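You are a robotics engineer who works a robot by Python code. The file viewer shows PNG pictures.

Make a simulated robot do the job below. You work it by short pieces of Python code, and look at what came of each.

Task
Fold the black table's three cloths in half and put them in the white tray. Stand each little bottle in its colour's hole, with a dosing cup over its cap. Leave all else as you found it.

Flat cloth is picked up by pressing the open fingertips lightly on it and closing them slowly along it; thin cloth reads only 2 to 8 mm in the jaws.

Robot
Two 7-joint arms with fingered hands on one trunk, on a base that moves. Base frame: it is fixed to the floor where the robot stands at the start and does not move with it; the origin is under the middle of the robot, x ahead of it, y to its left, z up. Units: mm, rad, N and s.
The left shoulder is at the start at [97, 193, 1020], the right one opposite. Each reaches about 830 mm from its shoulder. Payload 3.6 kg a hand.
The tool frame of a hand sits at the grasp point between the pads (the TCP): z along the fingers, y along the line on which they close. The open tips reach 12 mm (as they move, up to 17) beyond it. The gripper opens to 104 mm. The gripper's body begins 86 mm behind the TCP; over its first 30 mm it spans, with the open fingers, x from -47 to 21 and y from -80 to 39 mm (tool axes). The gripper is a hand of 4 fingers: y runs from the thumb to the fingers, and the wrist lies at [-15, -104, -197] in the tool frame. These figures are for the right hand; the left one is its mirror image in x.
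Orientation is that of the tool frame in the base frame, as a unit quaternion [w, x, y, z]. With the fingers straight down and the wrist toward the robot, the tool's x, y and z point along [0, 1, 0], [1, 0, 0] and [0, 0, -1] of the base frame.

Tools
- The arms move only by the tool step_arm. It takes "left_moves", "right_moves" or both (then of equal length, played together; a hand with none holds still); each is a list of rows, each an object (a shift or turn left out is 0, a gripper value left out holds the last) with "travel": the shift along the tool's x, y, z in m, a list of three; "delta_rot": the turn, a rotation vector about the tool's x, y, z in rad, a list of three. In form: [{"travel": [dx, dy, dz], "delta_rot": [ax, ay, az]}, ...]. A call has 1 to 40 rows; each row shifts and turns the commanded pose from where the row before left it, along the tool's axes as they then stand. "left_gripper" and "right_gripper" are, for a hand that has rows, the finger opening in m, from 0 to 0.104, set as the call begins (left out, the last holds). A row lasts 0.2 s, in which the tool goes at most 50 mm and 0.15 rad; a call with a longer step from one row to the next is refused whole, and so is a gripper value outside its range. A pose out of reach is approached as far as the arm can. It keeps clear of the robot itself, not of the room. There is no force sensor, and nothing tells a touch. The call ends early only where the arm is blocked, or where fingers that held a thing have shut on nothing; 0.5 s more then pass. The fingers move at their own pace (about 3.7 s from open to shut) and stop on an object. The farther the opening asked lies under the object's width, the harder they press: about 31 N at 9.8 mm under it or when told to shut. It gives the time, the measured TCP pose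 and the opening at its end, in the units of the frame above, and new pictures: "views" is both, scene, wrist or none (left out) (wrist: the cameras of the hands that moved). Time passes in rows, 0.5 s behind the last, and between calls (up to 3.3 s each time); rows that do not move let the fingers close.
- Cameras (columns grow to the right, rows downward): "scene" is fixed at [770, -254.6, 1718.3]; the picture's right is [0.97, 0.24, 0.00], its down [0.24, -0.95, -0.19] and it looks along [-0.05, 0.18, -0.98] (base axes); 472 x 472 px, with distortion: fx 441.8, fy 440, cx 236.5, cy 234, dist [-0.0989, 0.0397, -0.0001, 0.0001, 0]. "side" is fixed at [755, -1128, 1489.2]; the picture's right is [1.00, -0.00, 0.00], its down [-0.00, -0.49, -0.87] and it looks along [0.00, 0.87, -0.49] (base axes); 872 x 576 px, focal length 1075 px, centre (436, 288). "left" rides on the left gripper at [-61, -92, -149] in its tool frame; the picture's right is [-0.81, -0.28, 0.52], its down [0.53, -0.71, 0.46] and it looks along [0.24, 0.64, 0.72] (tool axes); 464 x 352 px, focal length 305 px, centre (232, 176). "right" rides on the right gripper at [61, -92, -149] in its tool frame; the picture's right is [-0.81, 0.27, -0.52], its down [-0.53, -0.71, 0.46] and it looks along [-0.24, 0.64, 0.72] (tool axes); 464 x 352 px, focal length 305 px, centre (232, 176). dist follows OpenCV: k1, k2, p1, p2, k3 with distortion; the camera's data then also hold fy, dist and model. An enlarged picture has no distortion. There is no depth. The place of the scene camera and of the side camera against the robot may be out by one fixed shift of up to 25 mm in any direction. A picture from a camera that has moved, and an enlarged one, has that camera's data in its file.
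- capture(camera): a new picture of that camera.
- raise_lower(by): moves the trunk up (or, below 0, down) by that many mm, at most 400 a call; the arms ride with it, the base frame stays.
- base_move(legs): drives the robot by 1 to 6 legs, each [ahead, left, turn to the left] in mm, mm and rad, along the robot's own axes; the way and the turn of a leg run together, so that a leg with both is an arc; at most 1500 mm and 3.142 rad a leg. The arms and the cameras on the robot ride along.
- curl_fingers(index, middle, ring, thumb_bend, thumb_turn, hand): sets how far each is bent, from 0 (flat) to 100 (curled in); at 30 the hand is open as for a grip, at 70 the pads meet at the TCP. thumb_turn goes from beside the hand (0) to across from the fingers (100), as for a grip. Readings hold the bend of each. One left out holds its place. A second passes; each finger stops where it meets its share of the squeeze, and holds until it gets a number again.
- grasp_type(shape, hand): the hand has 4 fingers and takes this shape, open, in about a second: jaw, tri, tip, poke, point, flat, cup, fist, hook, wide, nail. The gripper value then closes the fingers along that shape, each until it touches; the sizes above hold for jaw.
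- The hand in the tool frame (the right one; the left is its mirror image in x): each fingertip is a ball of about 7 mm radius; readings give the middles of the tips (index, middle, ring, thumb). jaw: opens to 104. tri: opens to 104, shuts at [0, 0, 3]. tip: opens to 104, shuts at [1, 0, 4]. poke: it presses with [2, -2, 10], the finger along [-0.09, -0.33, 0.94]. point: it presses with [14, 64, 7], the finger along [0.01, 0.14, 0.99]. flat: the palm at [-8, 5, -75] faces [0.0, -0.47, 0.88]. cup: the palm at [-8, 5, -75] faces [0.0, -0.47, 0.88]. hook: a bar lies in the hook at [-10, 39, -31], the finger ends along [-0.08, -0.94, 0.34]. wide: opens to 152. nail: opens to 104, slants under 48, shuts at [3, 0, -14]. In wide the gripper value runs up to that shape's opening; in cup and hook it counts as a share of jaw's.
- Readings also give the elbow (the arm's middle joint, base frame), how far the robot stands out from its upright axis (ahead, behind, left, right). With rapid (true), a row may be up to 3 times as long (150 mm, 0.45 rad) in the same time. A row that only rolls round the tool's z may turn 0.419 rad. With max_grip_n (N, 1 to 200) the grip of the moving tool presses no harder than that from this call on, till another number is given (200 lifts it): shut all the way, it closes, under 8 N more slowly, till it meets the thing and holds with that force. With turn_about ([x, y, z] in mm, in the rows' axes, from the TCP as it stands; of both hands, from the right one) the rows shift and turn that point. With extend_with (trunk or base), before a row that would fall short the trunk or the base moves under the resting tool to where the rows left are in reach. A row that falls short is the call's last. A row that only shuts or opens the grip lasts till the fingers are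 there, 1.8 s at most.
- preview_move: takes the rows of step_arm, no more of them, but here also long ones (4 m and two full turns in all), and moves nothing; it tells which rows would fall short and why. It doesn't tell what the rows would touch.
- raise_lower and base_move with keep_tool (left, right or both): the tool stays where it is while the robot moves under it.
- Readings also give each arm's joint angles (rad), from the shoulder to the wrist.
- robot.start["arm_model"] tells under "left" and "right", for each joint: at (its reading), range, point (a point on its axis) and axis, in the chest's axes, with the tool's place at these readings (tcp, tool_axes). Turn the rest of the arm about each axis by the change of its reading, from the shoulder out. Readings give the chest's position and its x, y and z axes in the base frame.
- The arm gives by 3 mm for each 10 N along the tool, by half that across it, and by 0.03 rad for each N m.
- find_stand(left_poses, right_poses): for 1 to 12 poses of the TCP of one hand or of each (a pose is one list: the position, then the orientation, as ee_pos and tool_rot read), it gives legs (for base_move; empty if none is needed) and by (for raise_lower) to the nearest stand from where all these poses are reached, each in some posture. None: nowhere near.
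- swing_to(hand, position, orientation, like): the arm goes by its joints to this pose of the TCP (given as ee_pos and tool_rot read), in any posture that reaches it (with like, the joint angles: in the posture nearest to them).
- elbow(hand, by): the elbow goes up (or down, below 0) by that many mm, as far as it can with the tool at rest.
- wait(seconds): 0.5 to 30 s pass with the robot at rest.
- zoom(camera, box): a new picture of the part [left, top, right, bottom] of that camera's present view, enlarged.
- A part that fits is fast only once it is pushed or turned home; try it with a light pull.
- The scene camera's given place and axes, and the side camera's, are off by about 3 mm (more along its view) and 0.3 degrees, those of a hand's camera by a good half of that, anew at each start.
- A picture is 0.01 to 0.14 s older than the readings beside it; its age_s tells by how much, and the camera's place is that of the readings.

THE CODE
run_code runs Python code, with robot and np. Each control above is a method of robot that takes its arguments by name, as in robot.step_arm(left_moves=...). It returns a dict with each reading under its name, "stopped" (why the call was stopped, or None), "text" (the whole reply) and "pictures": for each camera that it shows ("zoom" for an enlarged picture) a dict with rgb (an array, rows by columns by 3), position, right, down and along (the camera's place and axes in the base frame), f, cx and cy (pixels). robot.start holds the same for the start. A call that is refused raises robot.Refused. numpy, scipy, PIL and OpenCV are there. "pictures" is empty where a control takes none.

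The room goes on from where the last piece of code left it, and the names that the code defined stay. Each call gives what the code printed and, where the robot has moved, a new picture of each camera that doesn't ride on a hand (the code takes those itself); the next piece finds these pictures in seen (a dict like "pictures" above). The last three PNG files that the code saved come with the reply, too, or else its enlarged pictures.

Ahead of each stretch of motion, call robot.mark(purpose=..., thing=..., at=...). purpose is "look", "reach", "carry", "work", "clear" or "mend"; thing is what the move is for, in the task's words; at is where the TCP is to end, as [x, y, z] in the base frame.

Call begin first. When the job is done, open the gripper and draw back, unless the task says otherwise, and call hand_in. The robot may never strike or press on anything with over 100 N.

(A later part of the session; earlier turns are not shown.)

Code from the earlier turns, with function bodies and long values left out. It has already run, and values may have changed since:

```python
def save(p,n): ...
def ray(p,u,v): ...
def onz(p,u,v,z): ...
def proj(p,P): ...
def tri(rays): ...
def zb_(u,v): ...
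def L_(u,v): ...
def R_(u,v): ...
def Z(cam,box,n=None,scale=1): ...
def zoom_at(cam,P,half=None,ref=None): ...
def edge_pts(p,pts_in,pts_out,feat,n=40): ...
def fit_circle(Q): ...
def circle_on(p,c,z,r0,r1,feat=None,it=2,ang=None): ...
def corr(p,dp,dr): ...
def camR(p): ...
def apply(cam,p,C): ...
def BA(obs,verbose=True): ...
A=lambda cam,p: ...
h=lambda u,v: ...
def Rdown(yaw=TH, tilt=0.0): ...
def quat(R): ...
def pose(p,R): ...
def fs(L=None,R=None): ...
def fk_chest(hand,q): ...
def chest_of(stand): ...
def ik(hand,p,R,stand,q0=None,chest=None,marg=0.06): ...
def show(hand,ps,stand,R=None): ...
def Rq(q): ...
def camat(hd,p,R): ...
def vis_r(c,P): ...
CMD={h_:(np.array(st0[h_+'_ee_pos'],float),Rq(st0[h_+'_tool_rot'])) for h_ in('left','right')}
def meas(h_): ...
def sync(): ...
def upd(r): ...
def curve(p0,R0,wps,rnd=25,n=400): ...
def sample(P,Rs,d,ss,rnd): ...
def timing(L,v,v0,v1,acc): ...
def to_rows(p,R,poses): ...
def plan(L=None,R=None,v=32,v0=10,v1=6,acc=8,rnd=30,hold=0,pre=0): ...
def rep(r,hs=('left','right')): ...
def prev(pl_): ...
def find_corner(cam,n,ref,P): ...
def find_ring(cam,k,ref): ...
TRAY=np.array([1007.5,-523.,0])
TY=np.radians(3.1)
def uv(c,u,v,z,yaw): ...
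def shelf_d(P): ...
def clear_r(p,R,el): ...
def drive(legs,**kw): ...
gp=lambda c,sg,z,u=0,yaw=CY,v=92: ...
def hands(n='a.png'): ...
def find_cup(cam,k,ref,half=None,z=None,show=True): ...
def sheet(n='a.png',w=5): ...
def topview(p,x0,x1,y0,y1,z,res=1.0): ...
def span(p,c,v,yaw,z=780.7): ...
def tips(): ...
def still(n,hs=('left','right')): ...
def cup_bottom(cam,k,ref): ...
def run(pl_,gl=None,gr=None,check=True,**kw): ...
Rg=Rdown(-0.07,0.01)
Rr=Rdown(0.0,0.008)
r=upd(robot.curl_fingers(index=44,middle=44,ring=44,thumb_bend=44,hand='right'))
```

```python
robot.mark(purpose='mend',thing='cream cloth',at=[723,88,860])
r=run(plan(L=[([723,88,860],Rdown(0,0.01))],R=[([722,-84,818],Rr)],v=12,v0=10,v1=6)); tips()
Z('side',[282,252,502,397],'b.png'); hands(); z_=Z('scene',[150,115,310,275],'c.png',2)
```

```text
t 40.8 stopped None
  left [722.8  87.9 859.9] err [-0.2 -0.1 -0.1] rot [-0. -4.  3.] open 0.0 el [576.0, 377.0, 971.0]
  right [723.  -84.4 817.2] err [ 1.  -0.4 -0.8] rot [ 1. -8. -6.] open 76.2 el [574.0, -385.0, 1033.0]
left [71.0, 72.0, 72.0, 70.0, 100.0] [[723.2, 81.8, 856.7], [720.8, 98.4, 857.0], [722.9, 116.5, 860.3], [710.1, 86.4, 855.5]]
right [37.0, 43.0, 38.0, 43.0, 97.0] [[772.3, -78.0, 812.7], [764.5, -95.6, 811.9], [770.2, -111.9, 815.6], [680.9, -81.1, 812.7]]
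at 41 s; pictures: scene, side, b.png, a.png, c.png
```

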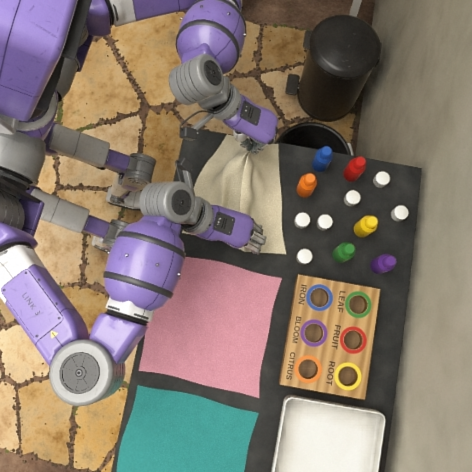

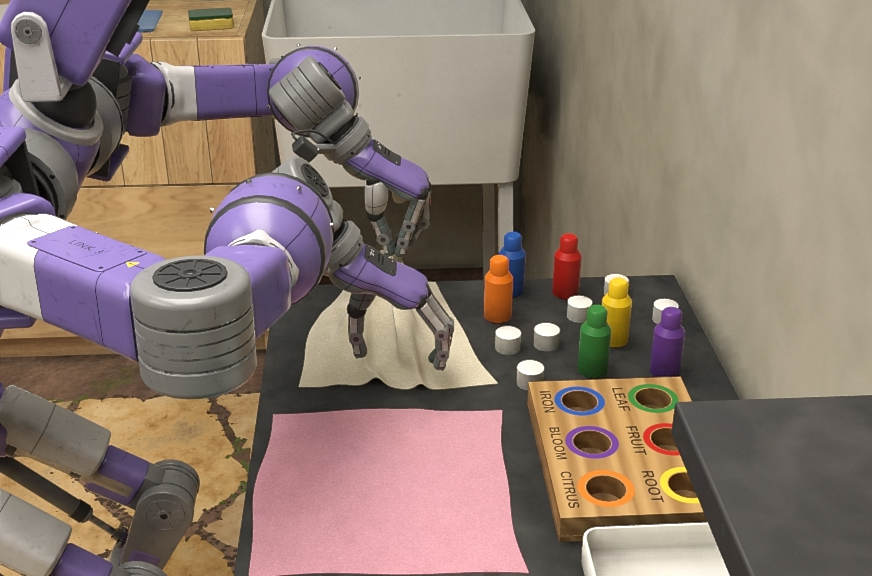

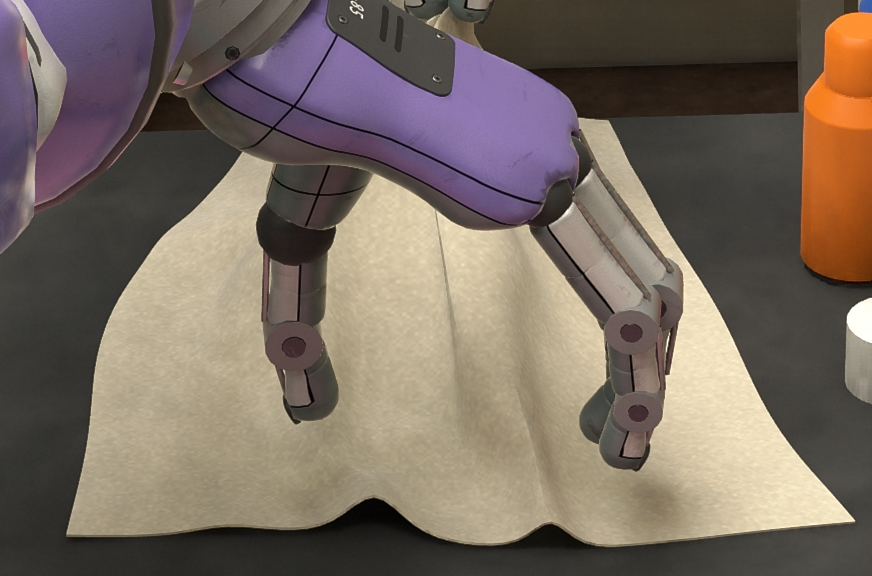

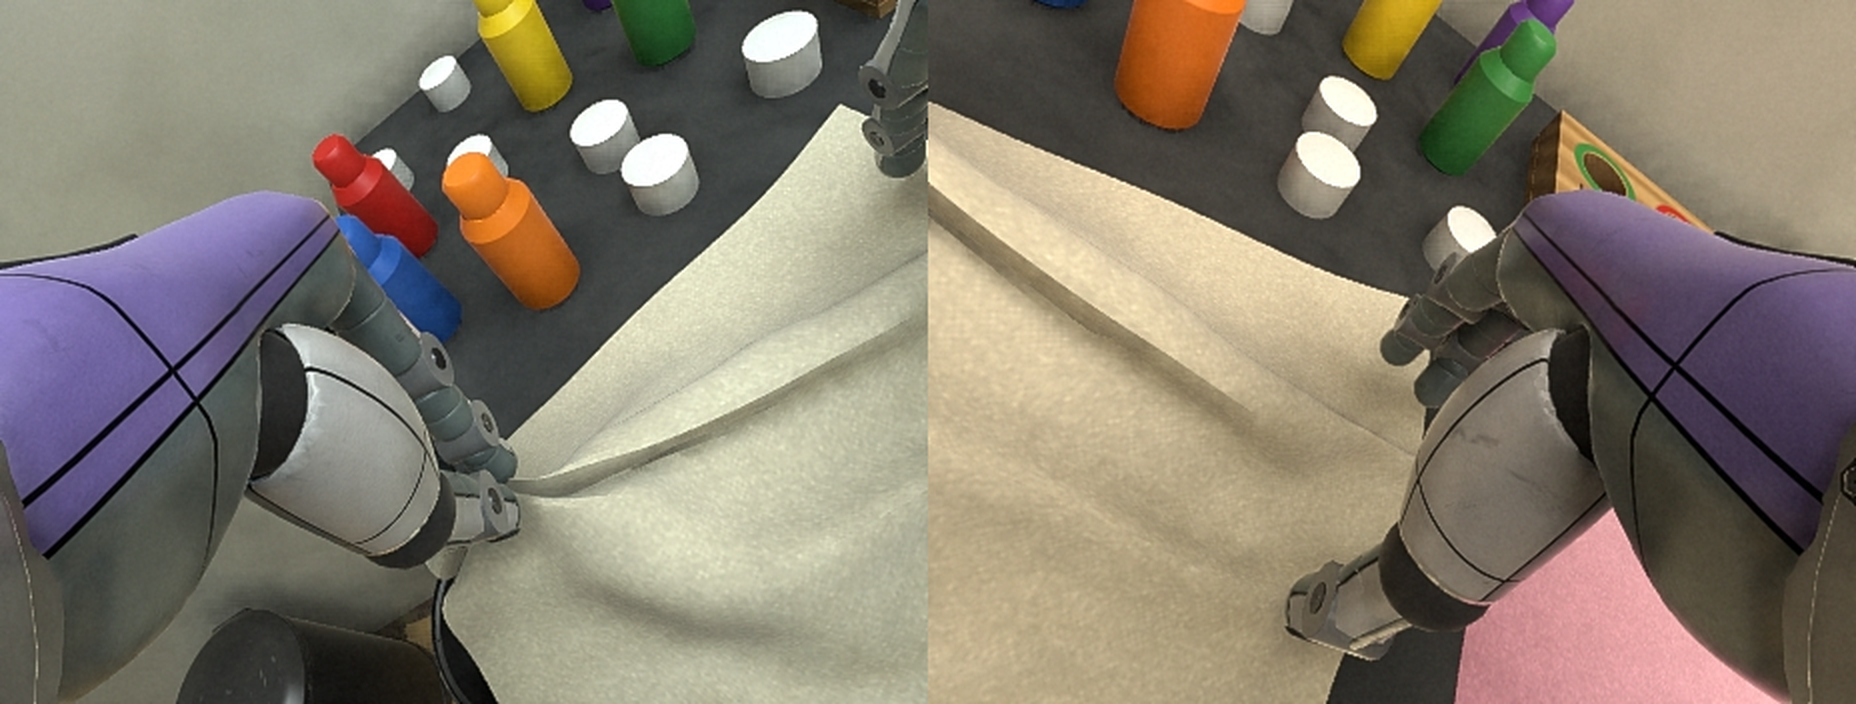

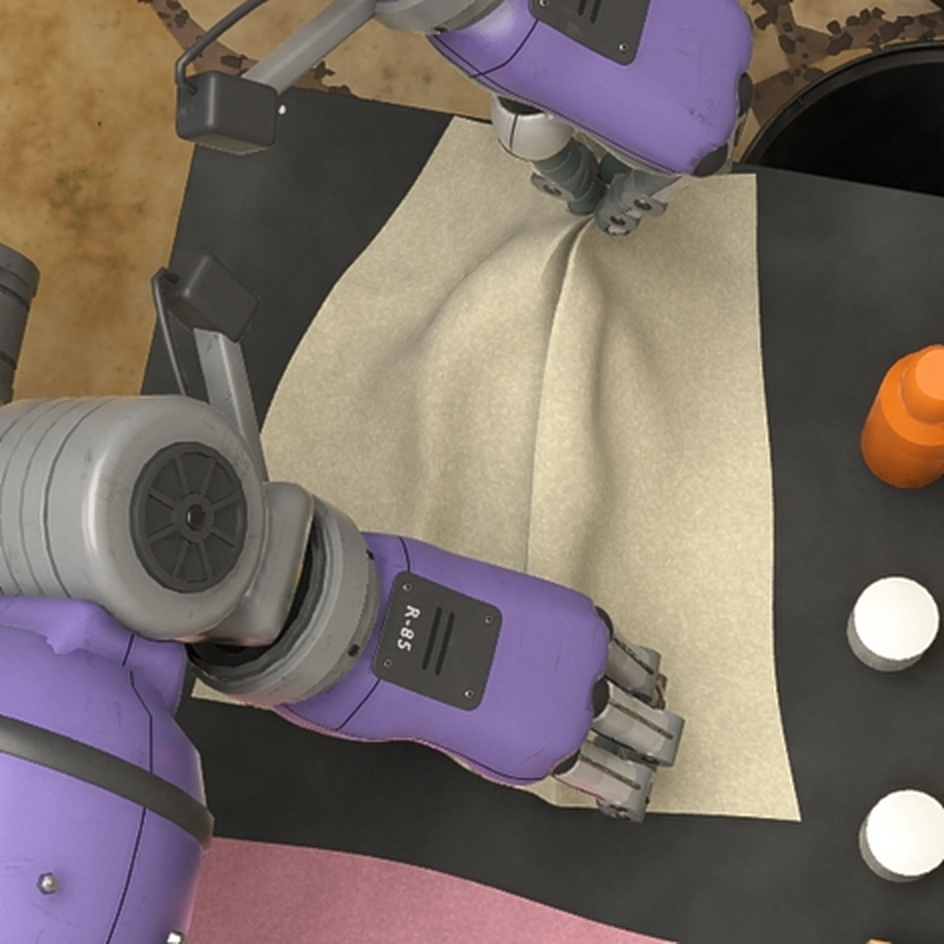

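```python
Dz=A('side',robot.zoom(camera='side',box=[282,252,502,397])['pictures']['zoom'])
for px,z in [((372,497),793),((551,523),788),((535,460),789),((360,450),791),((465,420),785),((470,544),780.5)]: print(px,onz(Dz,*px,z))
robot.mark(purpose='reach',thing='cream cloth',at=[724,-77,791])
Rr=Rdown(0.03,-0.004)
P_=plan(R=[([724,-77,812],Rr),([724,-77,790.8],Rr)],v=4.5,v0=3,v1=2,acc=2,rnd=3); print(len(P_['right']))
r=run(P_,gr=46); tips()
Z('side',[312,302,492,421],'b.png'); hands();
```

```text
(372, 497) [ 699.9 -104.1  793. ]
(551, 523) [ 751.3 -110.1  788. ]
(535, 460) [746.4 -79.  789. ]
(360, 450) [695.1 -76.7 791. ]
(465, 420) [725.1 -51.4 785. ]
(470, 544) [ 728.  -109.7  780.5]
8
t 42.6 stopped None
  right [725.2 -77.4 792.3] err [ 1.2 -0.4  1.5] rot [  0. -12.  -5.] open 46.1 el [578.0, -380.0, 1019.0]
left [71.0, 72.0, 72.0, 70.0, 100.0] [[723.0, 81.9, 856.7], [720.6, 98.5, 857.0], [722.7, 116.6, 860.3], [709.9, 86.5, 855.5]]
right [52.0, 52.0, 52.0, 52.0, 100.0] [[755.7, -70.1, 788.1], [755.5, -86.7, 788.5], [756.6, -103.9, 792.1], [694.3, -77.9, 789.2]]
at 43 s; pictures: scene, side, b.png, a.png
```

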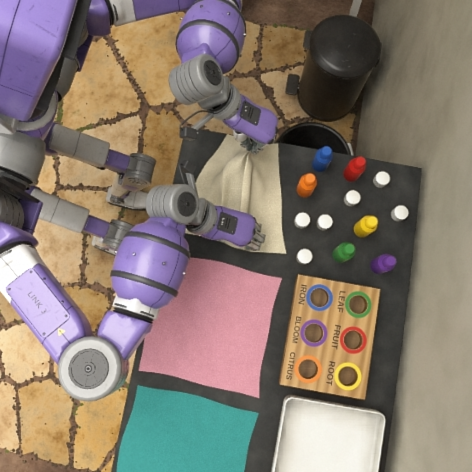

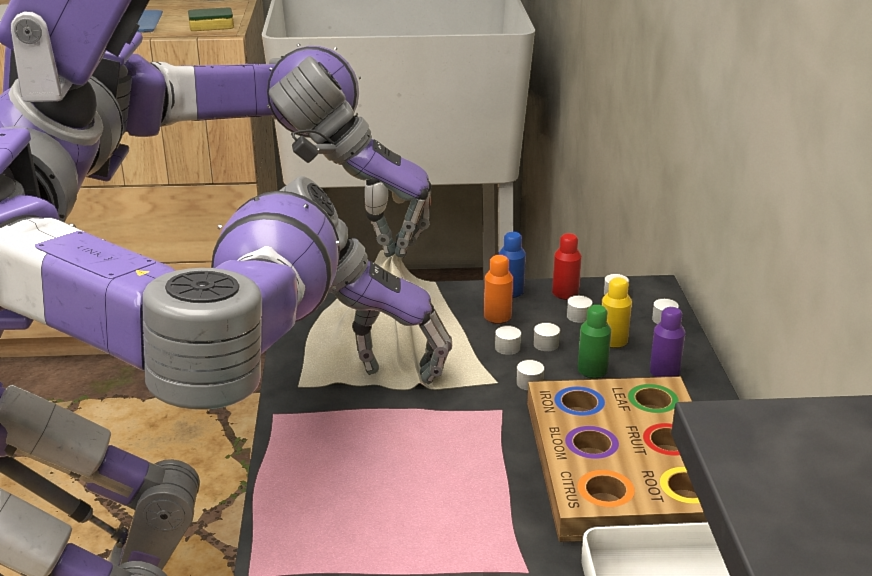

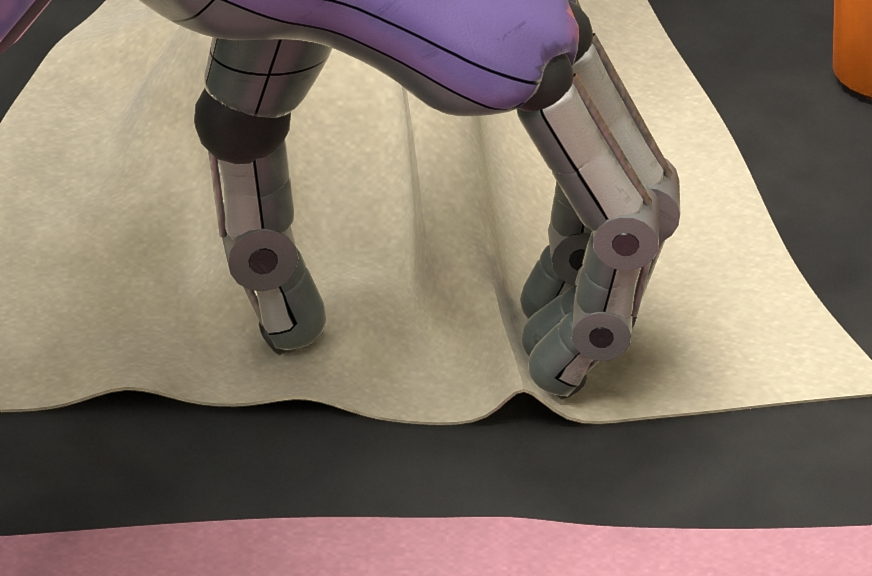

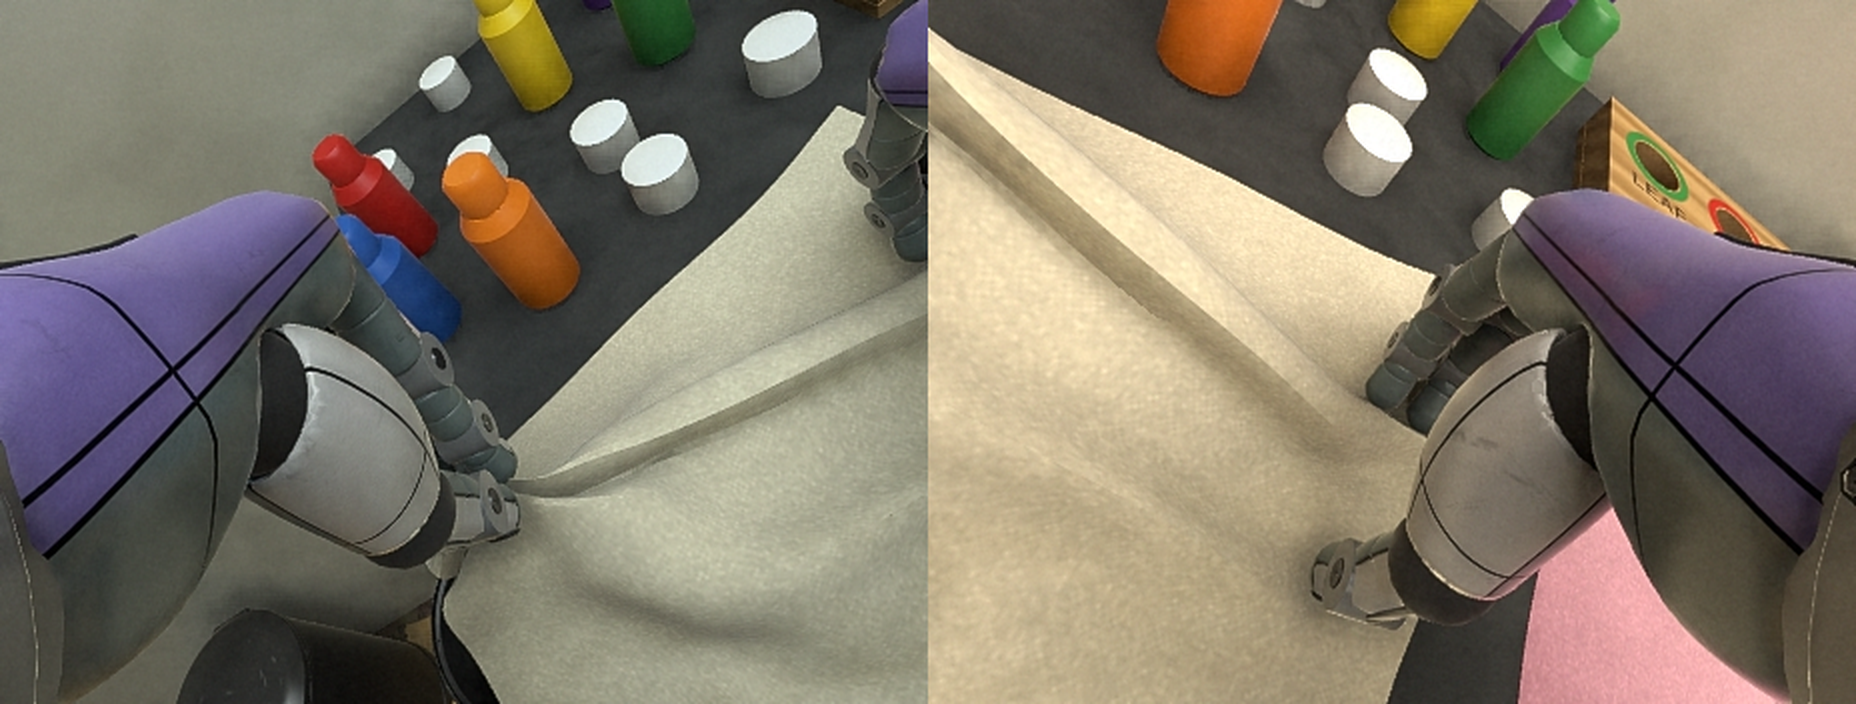

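```python
robot.mark(purpose='work',thing='cream cloth',at=[724,-77,791])
Rr=Rdown(0.03,0.008)
r=run({'right':[(CMD['right'][0]+[0,0,0.2],Rr)]*10},gr=0,max_grip_n=7.9); tips()
Z('side',[282,282,512,434],'b.png'); hands(); Z('right',[150,170,290,276],'c.png',2);
```

```text
t 45.1 stopped None
  right [724.6 -76.8 791.4] err [0.6 0.2 0.4] rot [ 4. -5. -2.] open 4.5 el [578.0, -380.0, 1018.0]
left [71.0, 72.0, 72.0, 70.0, 100.0] [[722.9, 81.8, 856.6], [720.5, 98.4, 856.9], [722.6, 116.5, 860.2], [709.8, 86.4, 855.4]]
right [72.0, 72.0, 72.0, 62.0, 100.0] [[721.3, -70.8, 789.7], [723.2, -87.0, 789.7], [724.6, -104.7, 791.1], [706.4, -76.8, 789.2]]
at 45 s; pictures: scene, side, b.png, a.png, c.png
```

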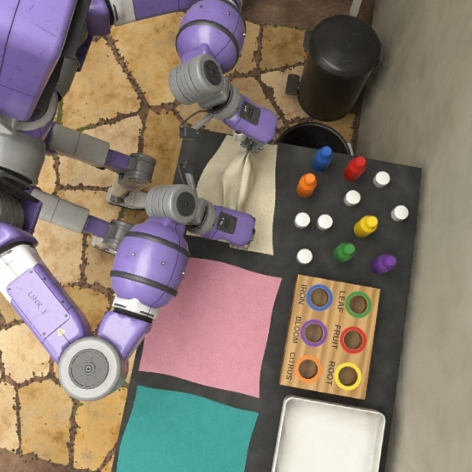

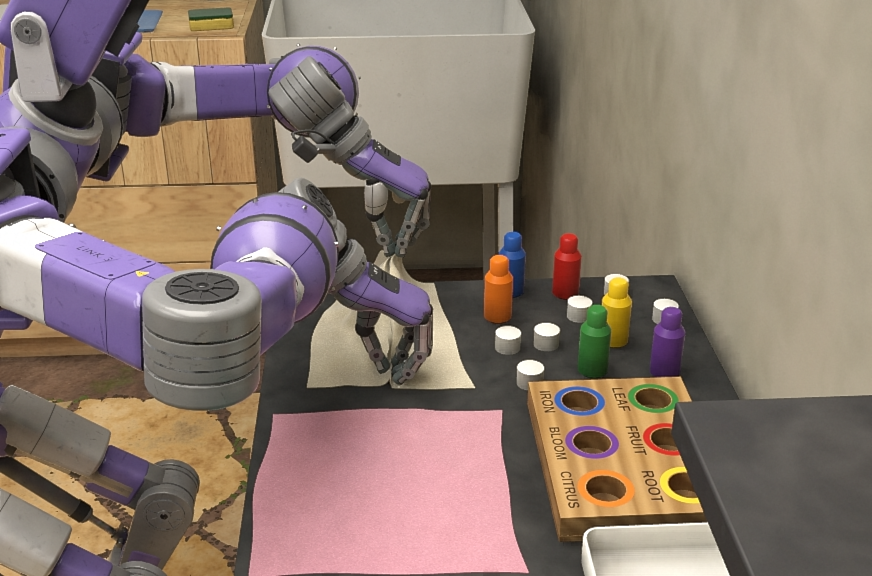

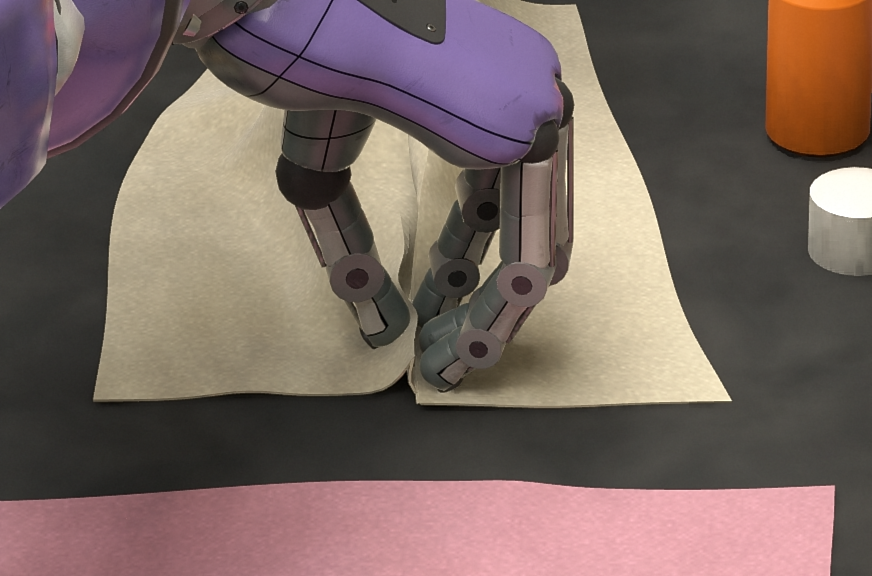

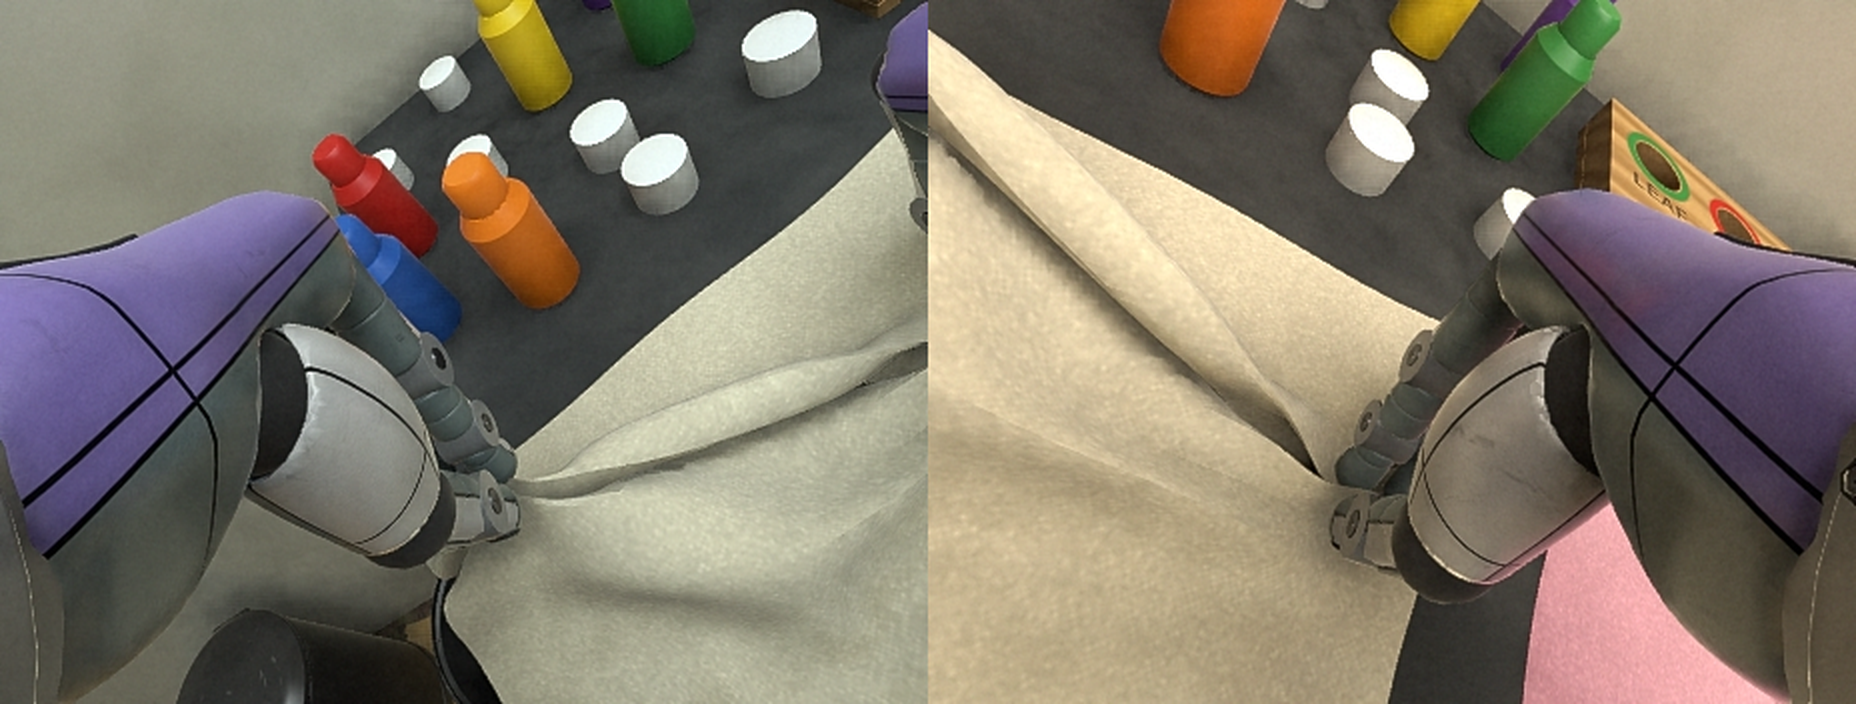

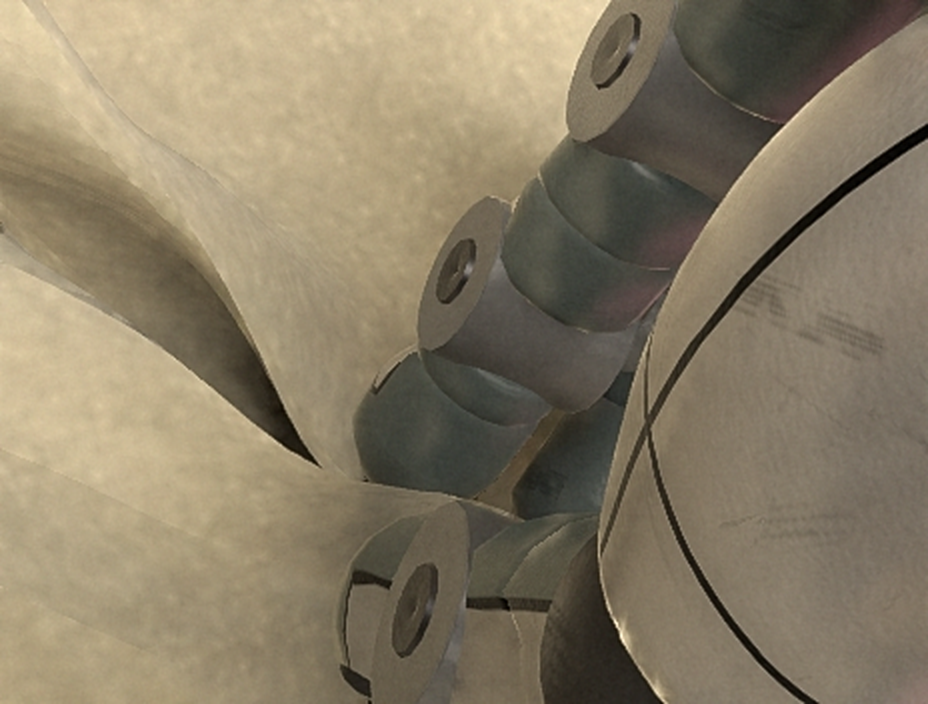

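```python
robot.mark(purpose='work',thing='cream cloth',at=[735,88,925])
RL=Rdown(0.0,0.01); RR=Rdown(0.03,0.01)
r=run(plan(L=[([727,88,875],RL),([735,88,928],RL)],R=[([730,-91,850],RR),([738,-95,908],RR)],v=20,v0=8,v1=6)); tips()
Z('side',[292,232,512,377],'b.png'); hands(); z_=Z('scene',[170,115,330,275],'c.png',2)
```

```text
t 47.3 stopped None
  left [734.8  87.9 927.4] err [-0.2 -0.1 -0.6] rot [-0. -4.  3.] open 0.0 el [583.0, 374.0, 1032.0]
  right [738.1 -95.8 907.2] err [ 0.1 -0.8 -0.8] rot [ 3. -4. -5.] open 0.3 el [561.0, -394.0, 1078.0]
left [71.0, 72.0, 72.0, 70.0, 100.0] [[735.2, 81.8, 924.2], [732.8, 98.4, 924.5], [734.9, 116.5, 927.8], [722.1, 86.4, 923.0]]
right [72.0, 72.0, 72.0, 63.0, 100.0] [[735.8, -89.2, 904.0], [735.7, -107.1, 903.7], [738.0, -123.7, 906.9], [723.9, -96.0, 905.3]]
at 49 s; pictures: scene, side, b.png, a.png, c.png
```

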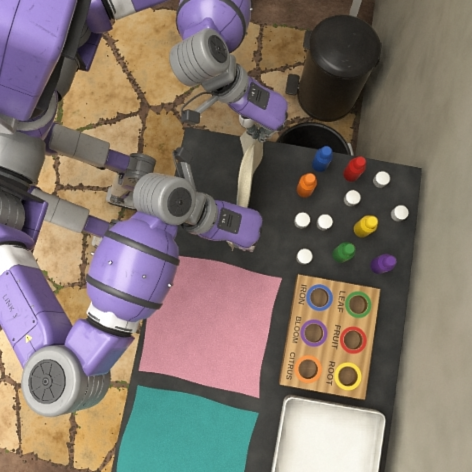

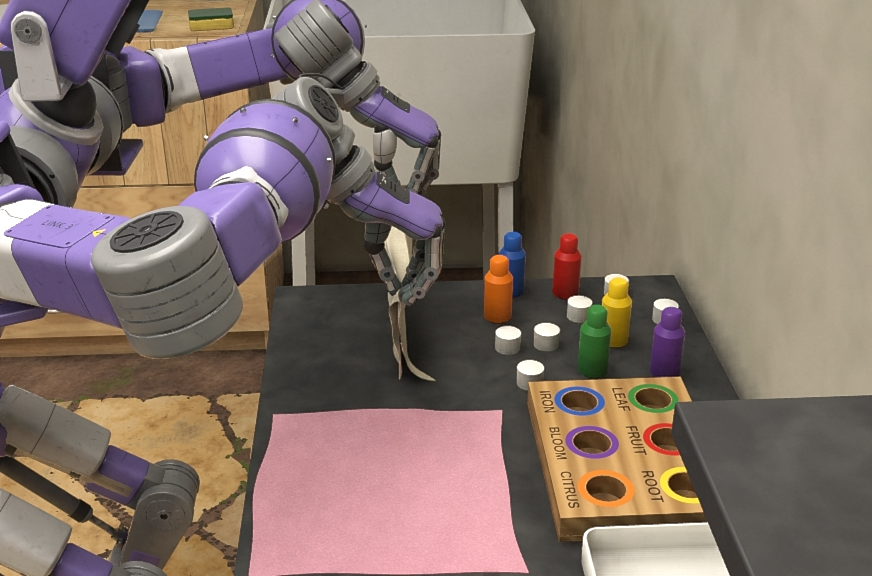

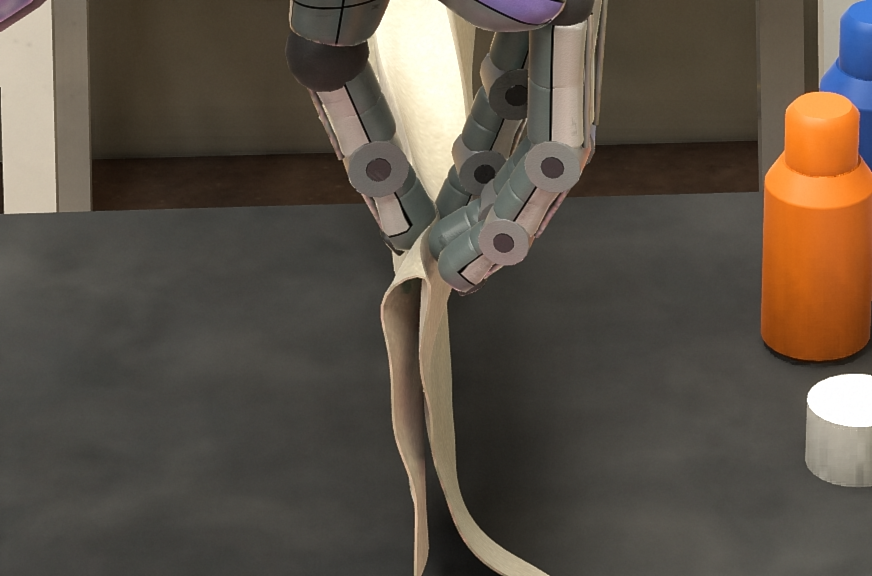

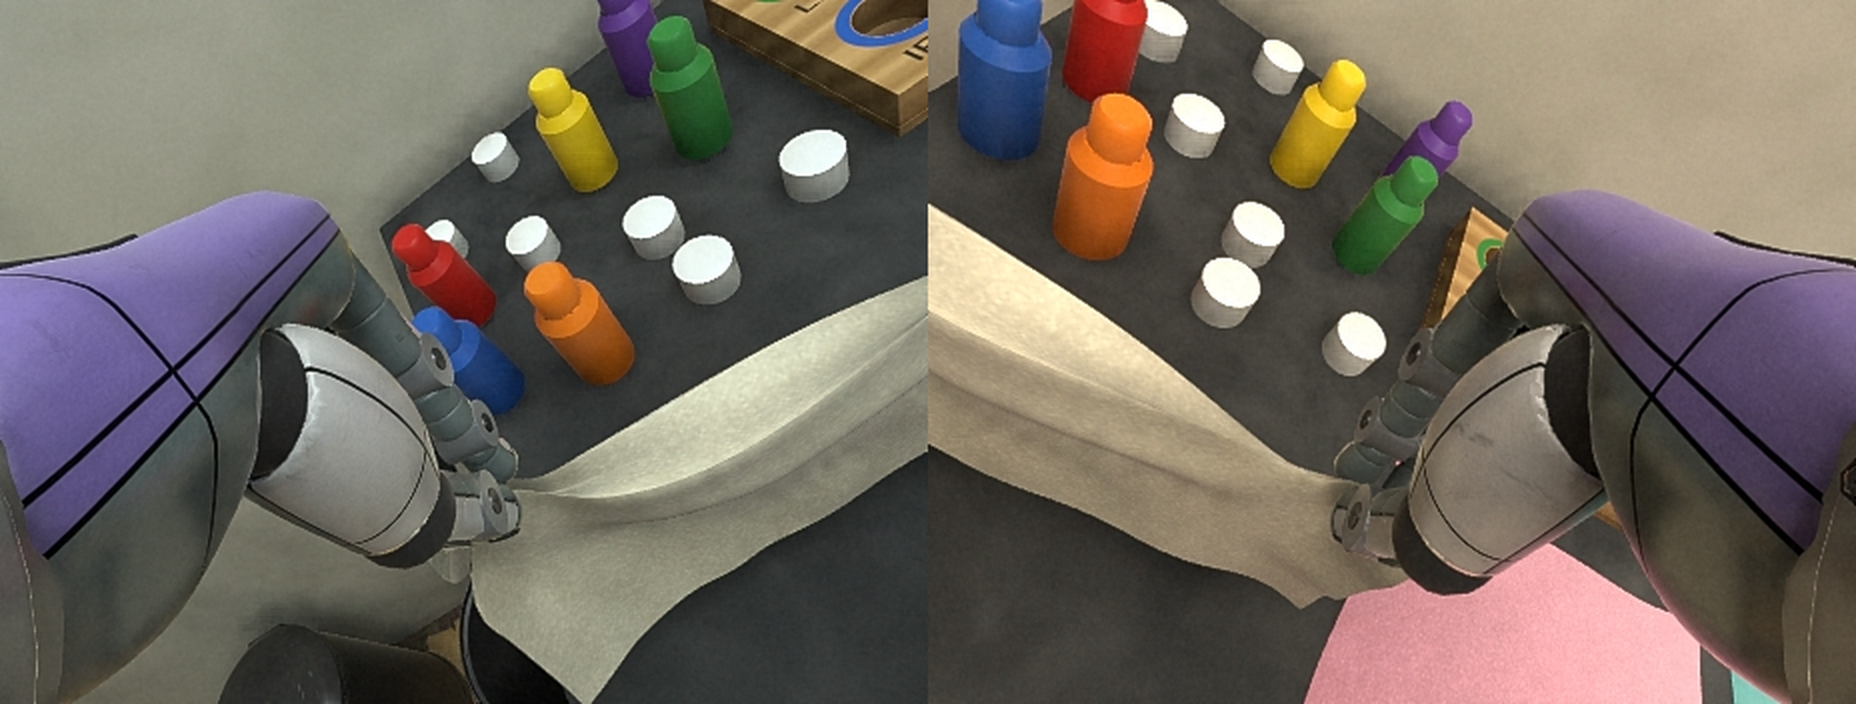

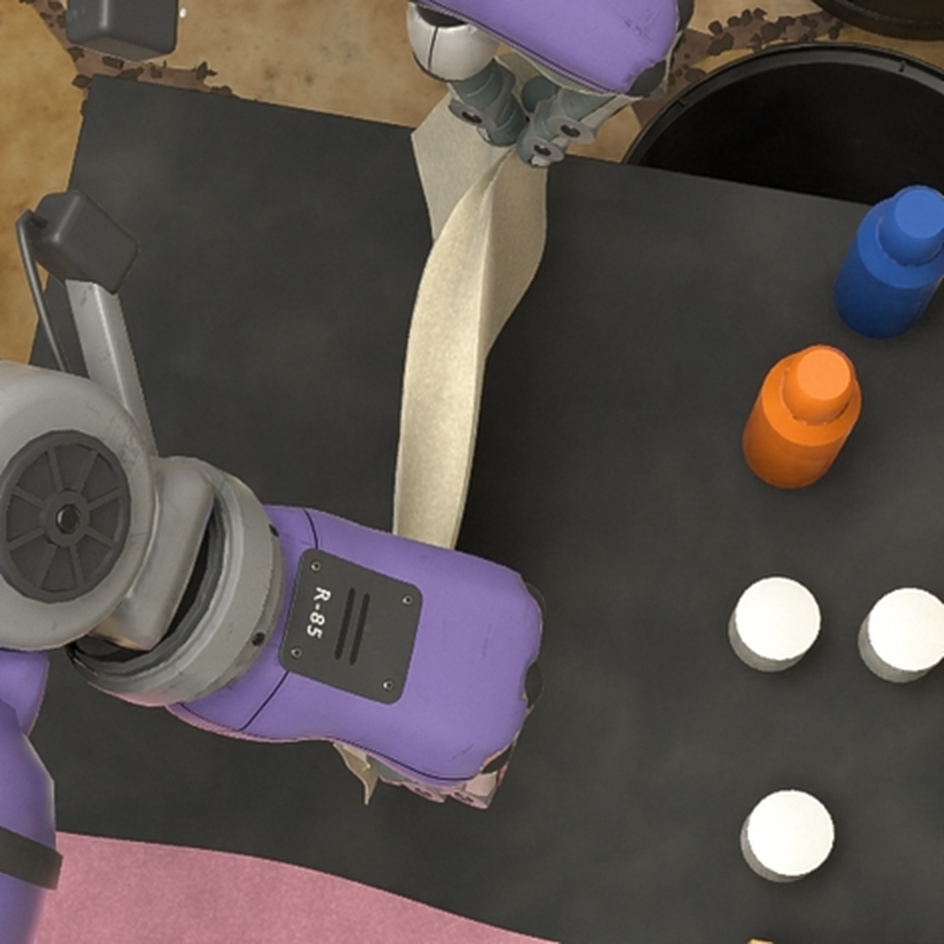

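```python
zh=Z('side',[330,280,490,386],'a.png'); Z('right',[130,200,290,321],'b.png',2); Z('left',[190,220,364,352],'c.png',2);
```

```text
at 49 s; pictures: a.png, b.png, c.png
```

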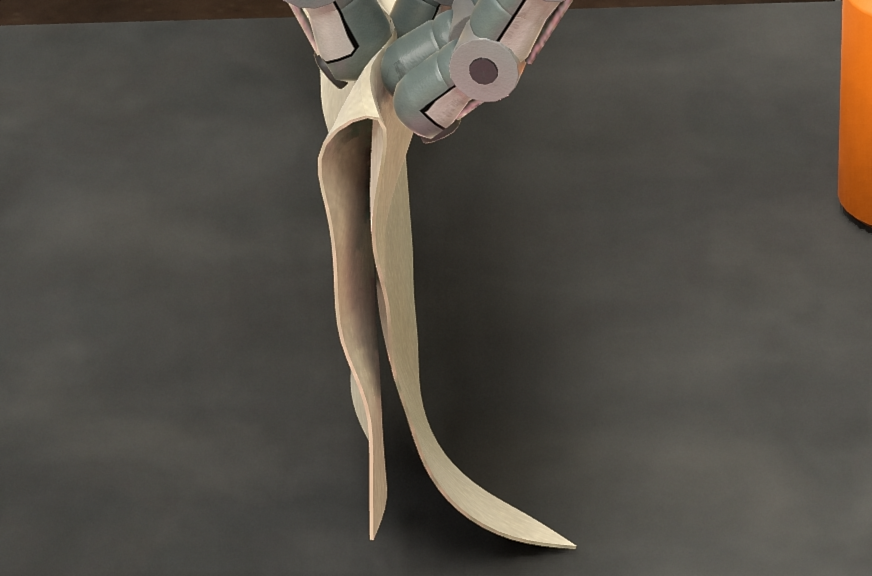

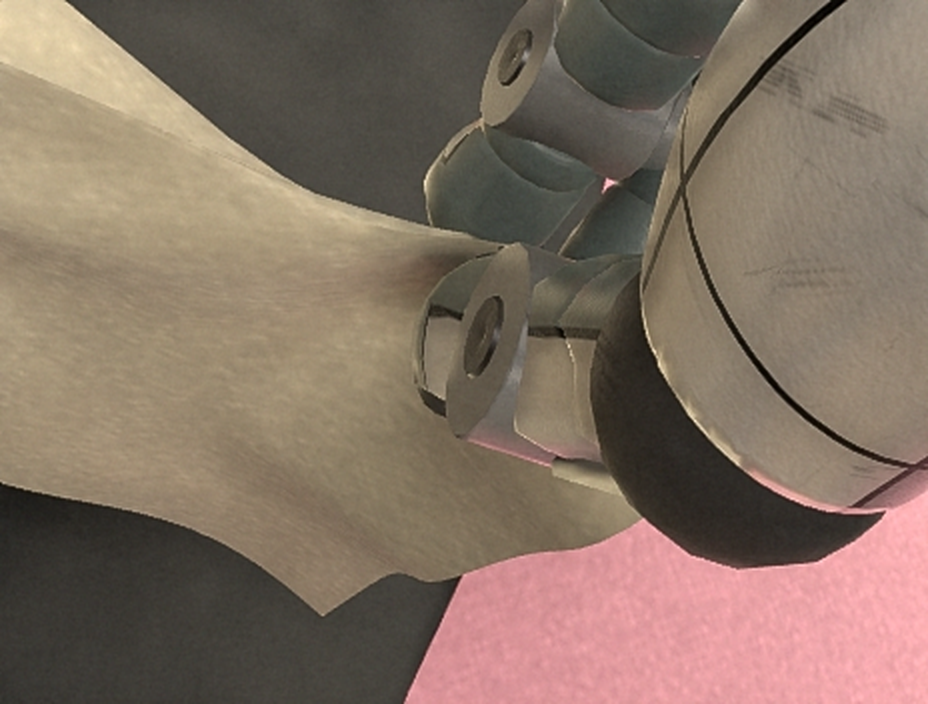

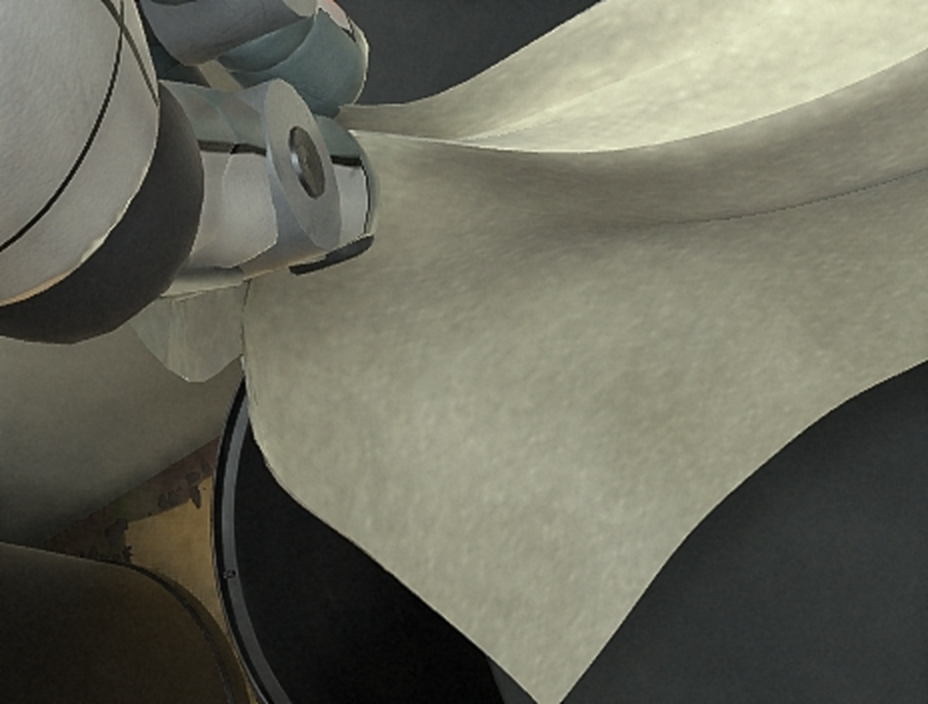

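```python
Rt=Rdown(TY,0.12)
robot.mark(purpose='carry',thing='cream cloth',at=[float(x) for x in uv(TRAY,-50,92,800,TY)])
c=[755,-4]
r=run(plan(L=[(uv(c,0,92,958,TY),Rt)],R=[(uv(c,0,-92,955,TY),Rt)],v=18,v0=10,v1=8))
r=drive([[42,-520,0]]); tips()
plt_,prt_=hands(); z_=Z('scene',[200,330,400,472],'c.png',2)
```

```text
t 50.1 stopped None
  left [749.8  88.  957.4] err [-0.2  0.1 -0.6] rot [-1. -5.  7.] open 0.0 el [587.0, 367.0, 1045.0]
  right [759.6 -95.9 954.3] err [-0.4 -0.  -0.7] rot [ 3. -7.  1.] open 0.3 el [556.0, -394.0, 1092.0]
base [271.3, -512.9, 0.005] stopped None t 54.9
left [71.0, 72.0, 72.0, 70.0, 100.0] [[792.7, -430.9, 954.2], [789.3, -414.5, 954.2], [789.9, -396.3, 957.7], [779.5, -427.2, 951.6]]
right [72.0, 72.0, 72.0, 63.0, 100.0] [[800.4, -602.7, 950.9], [801.0, -620.5, 950.5], [803.5, -637.1, 953.9], [788.7, -609.8, 950.8]]
at 56 s; pictures: scene, side, a.png, c.png
```

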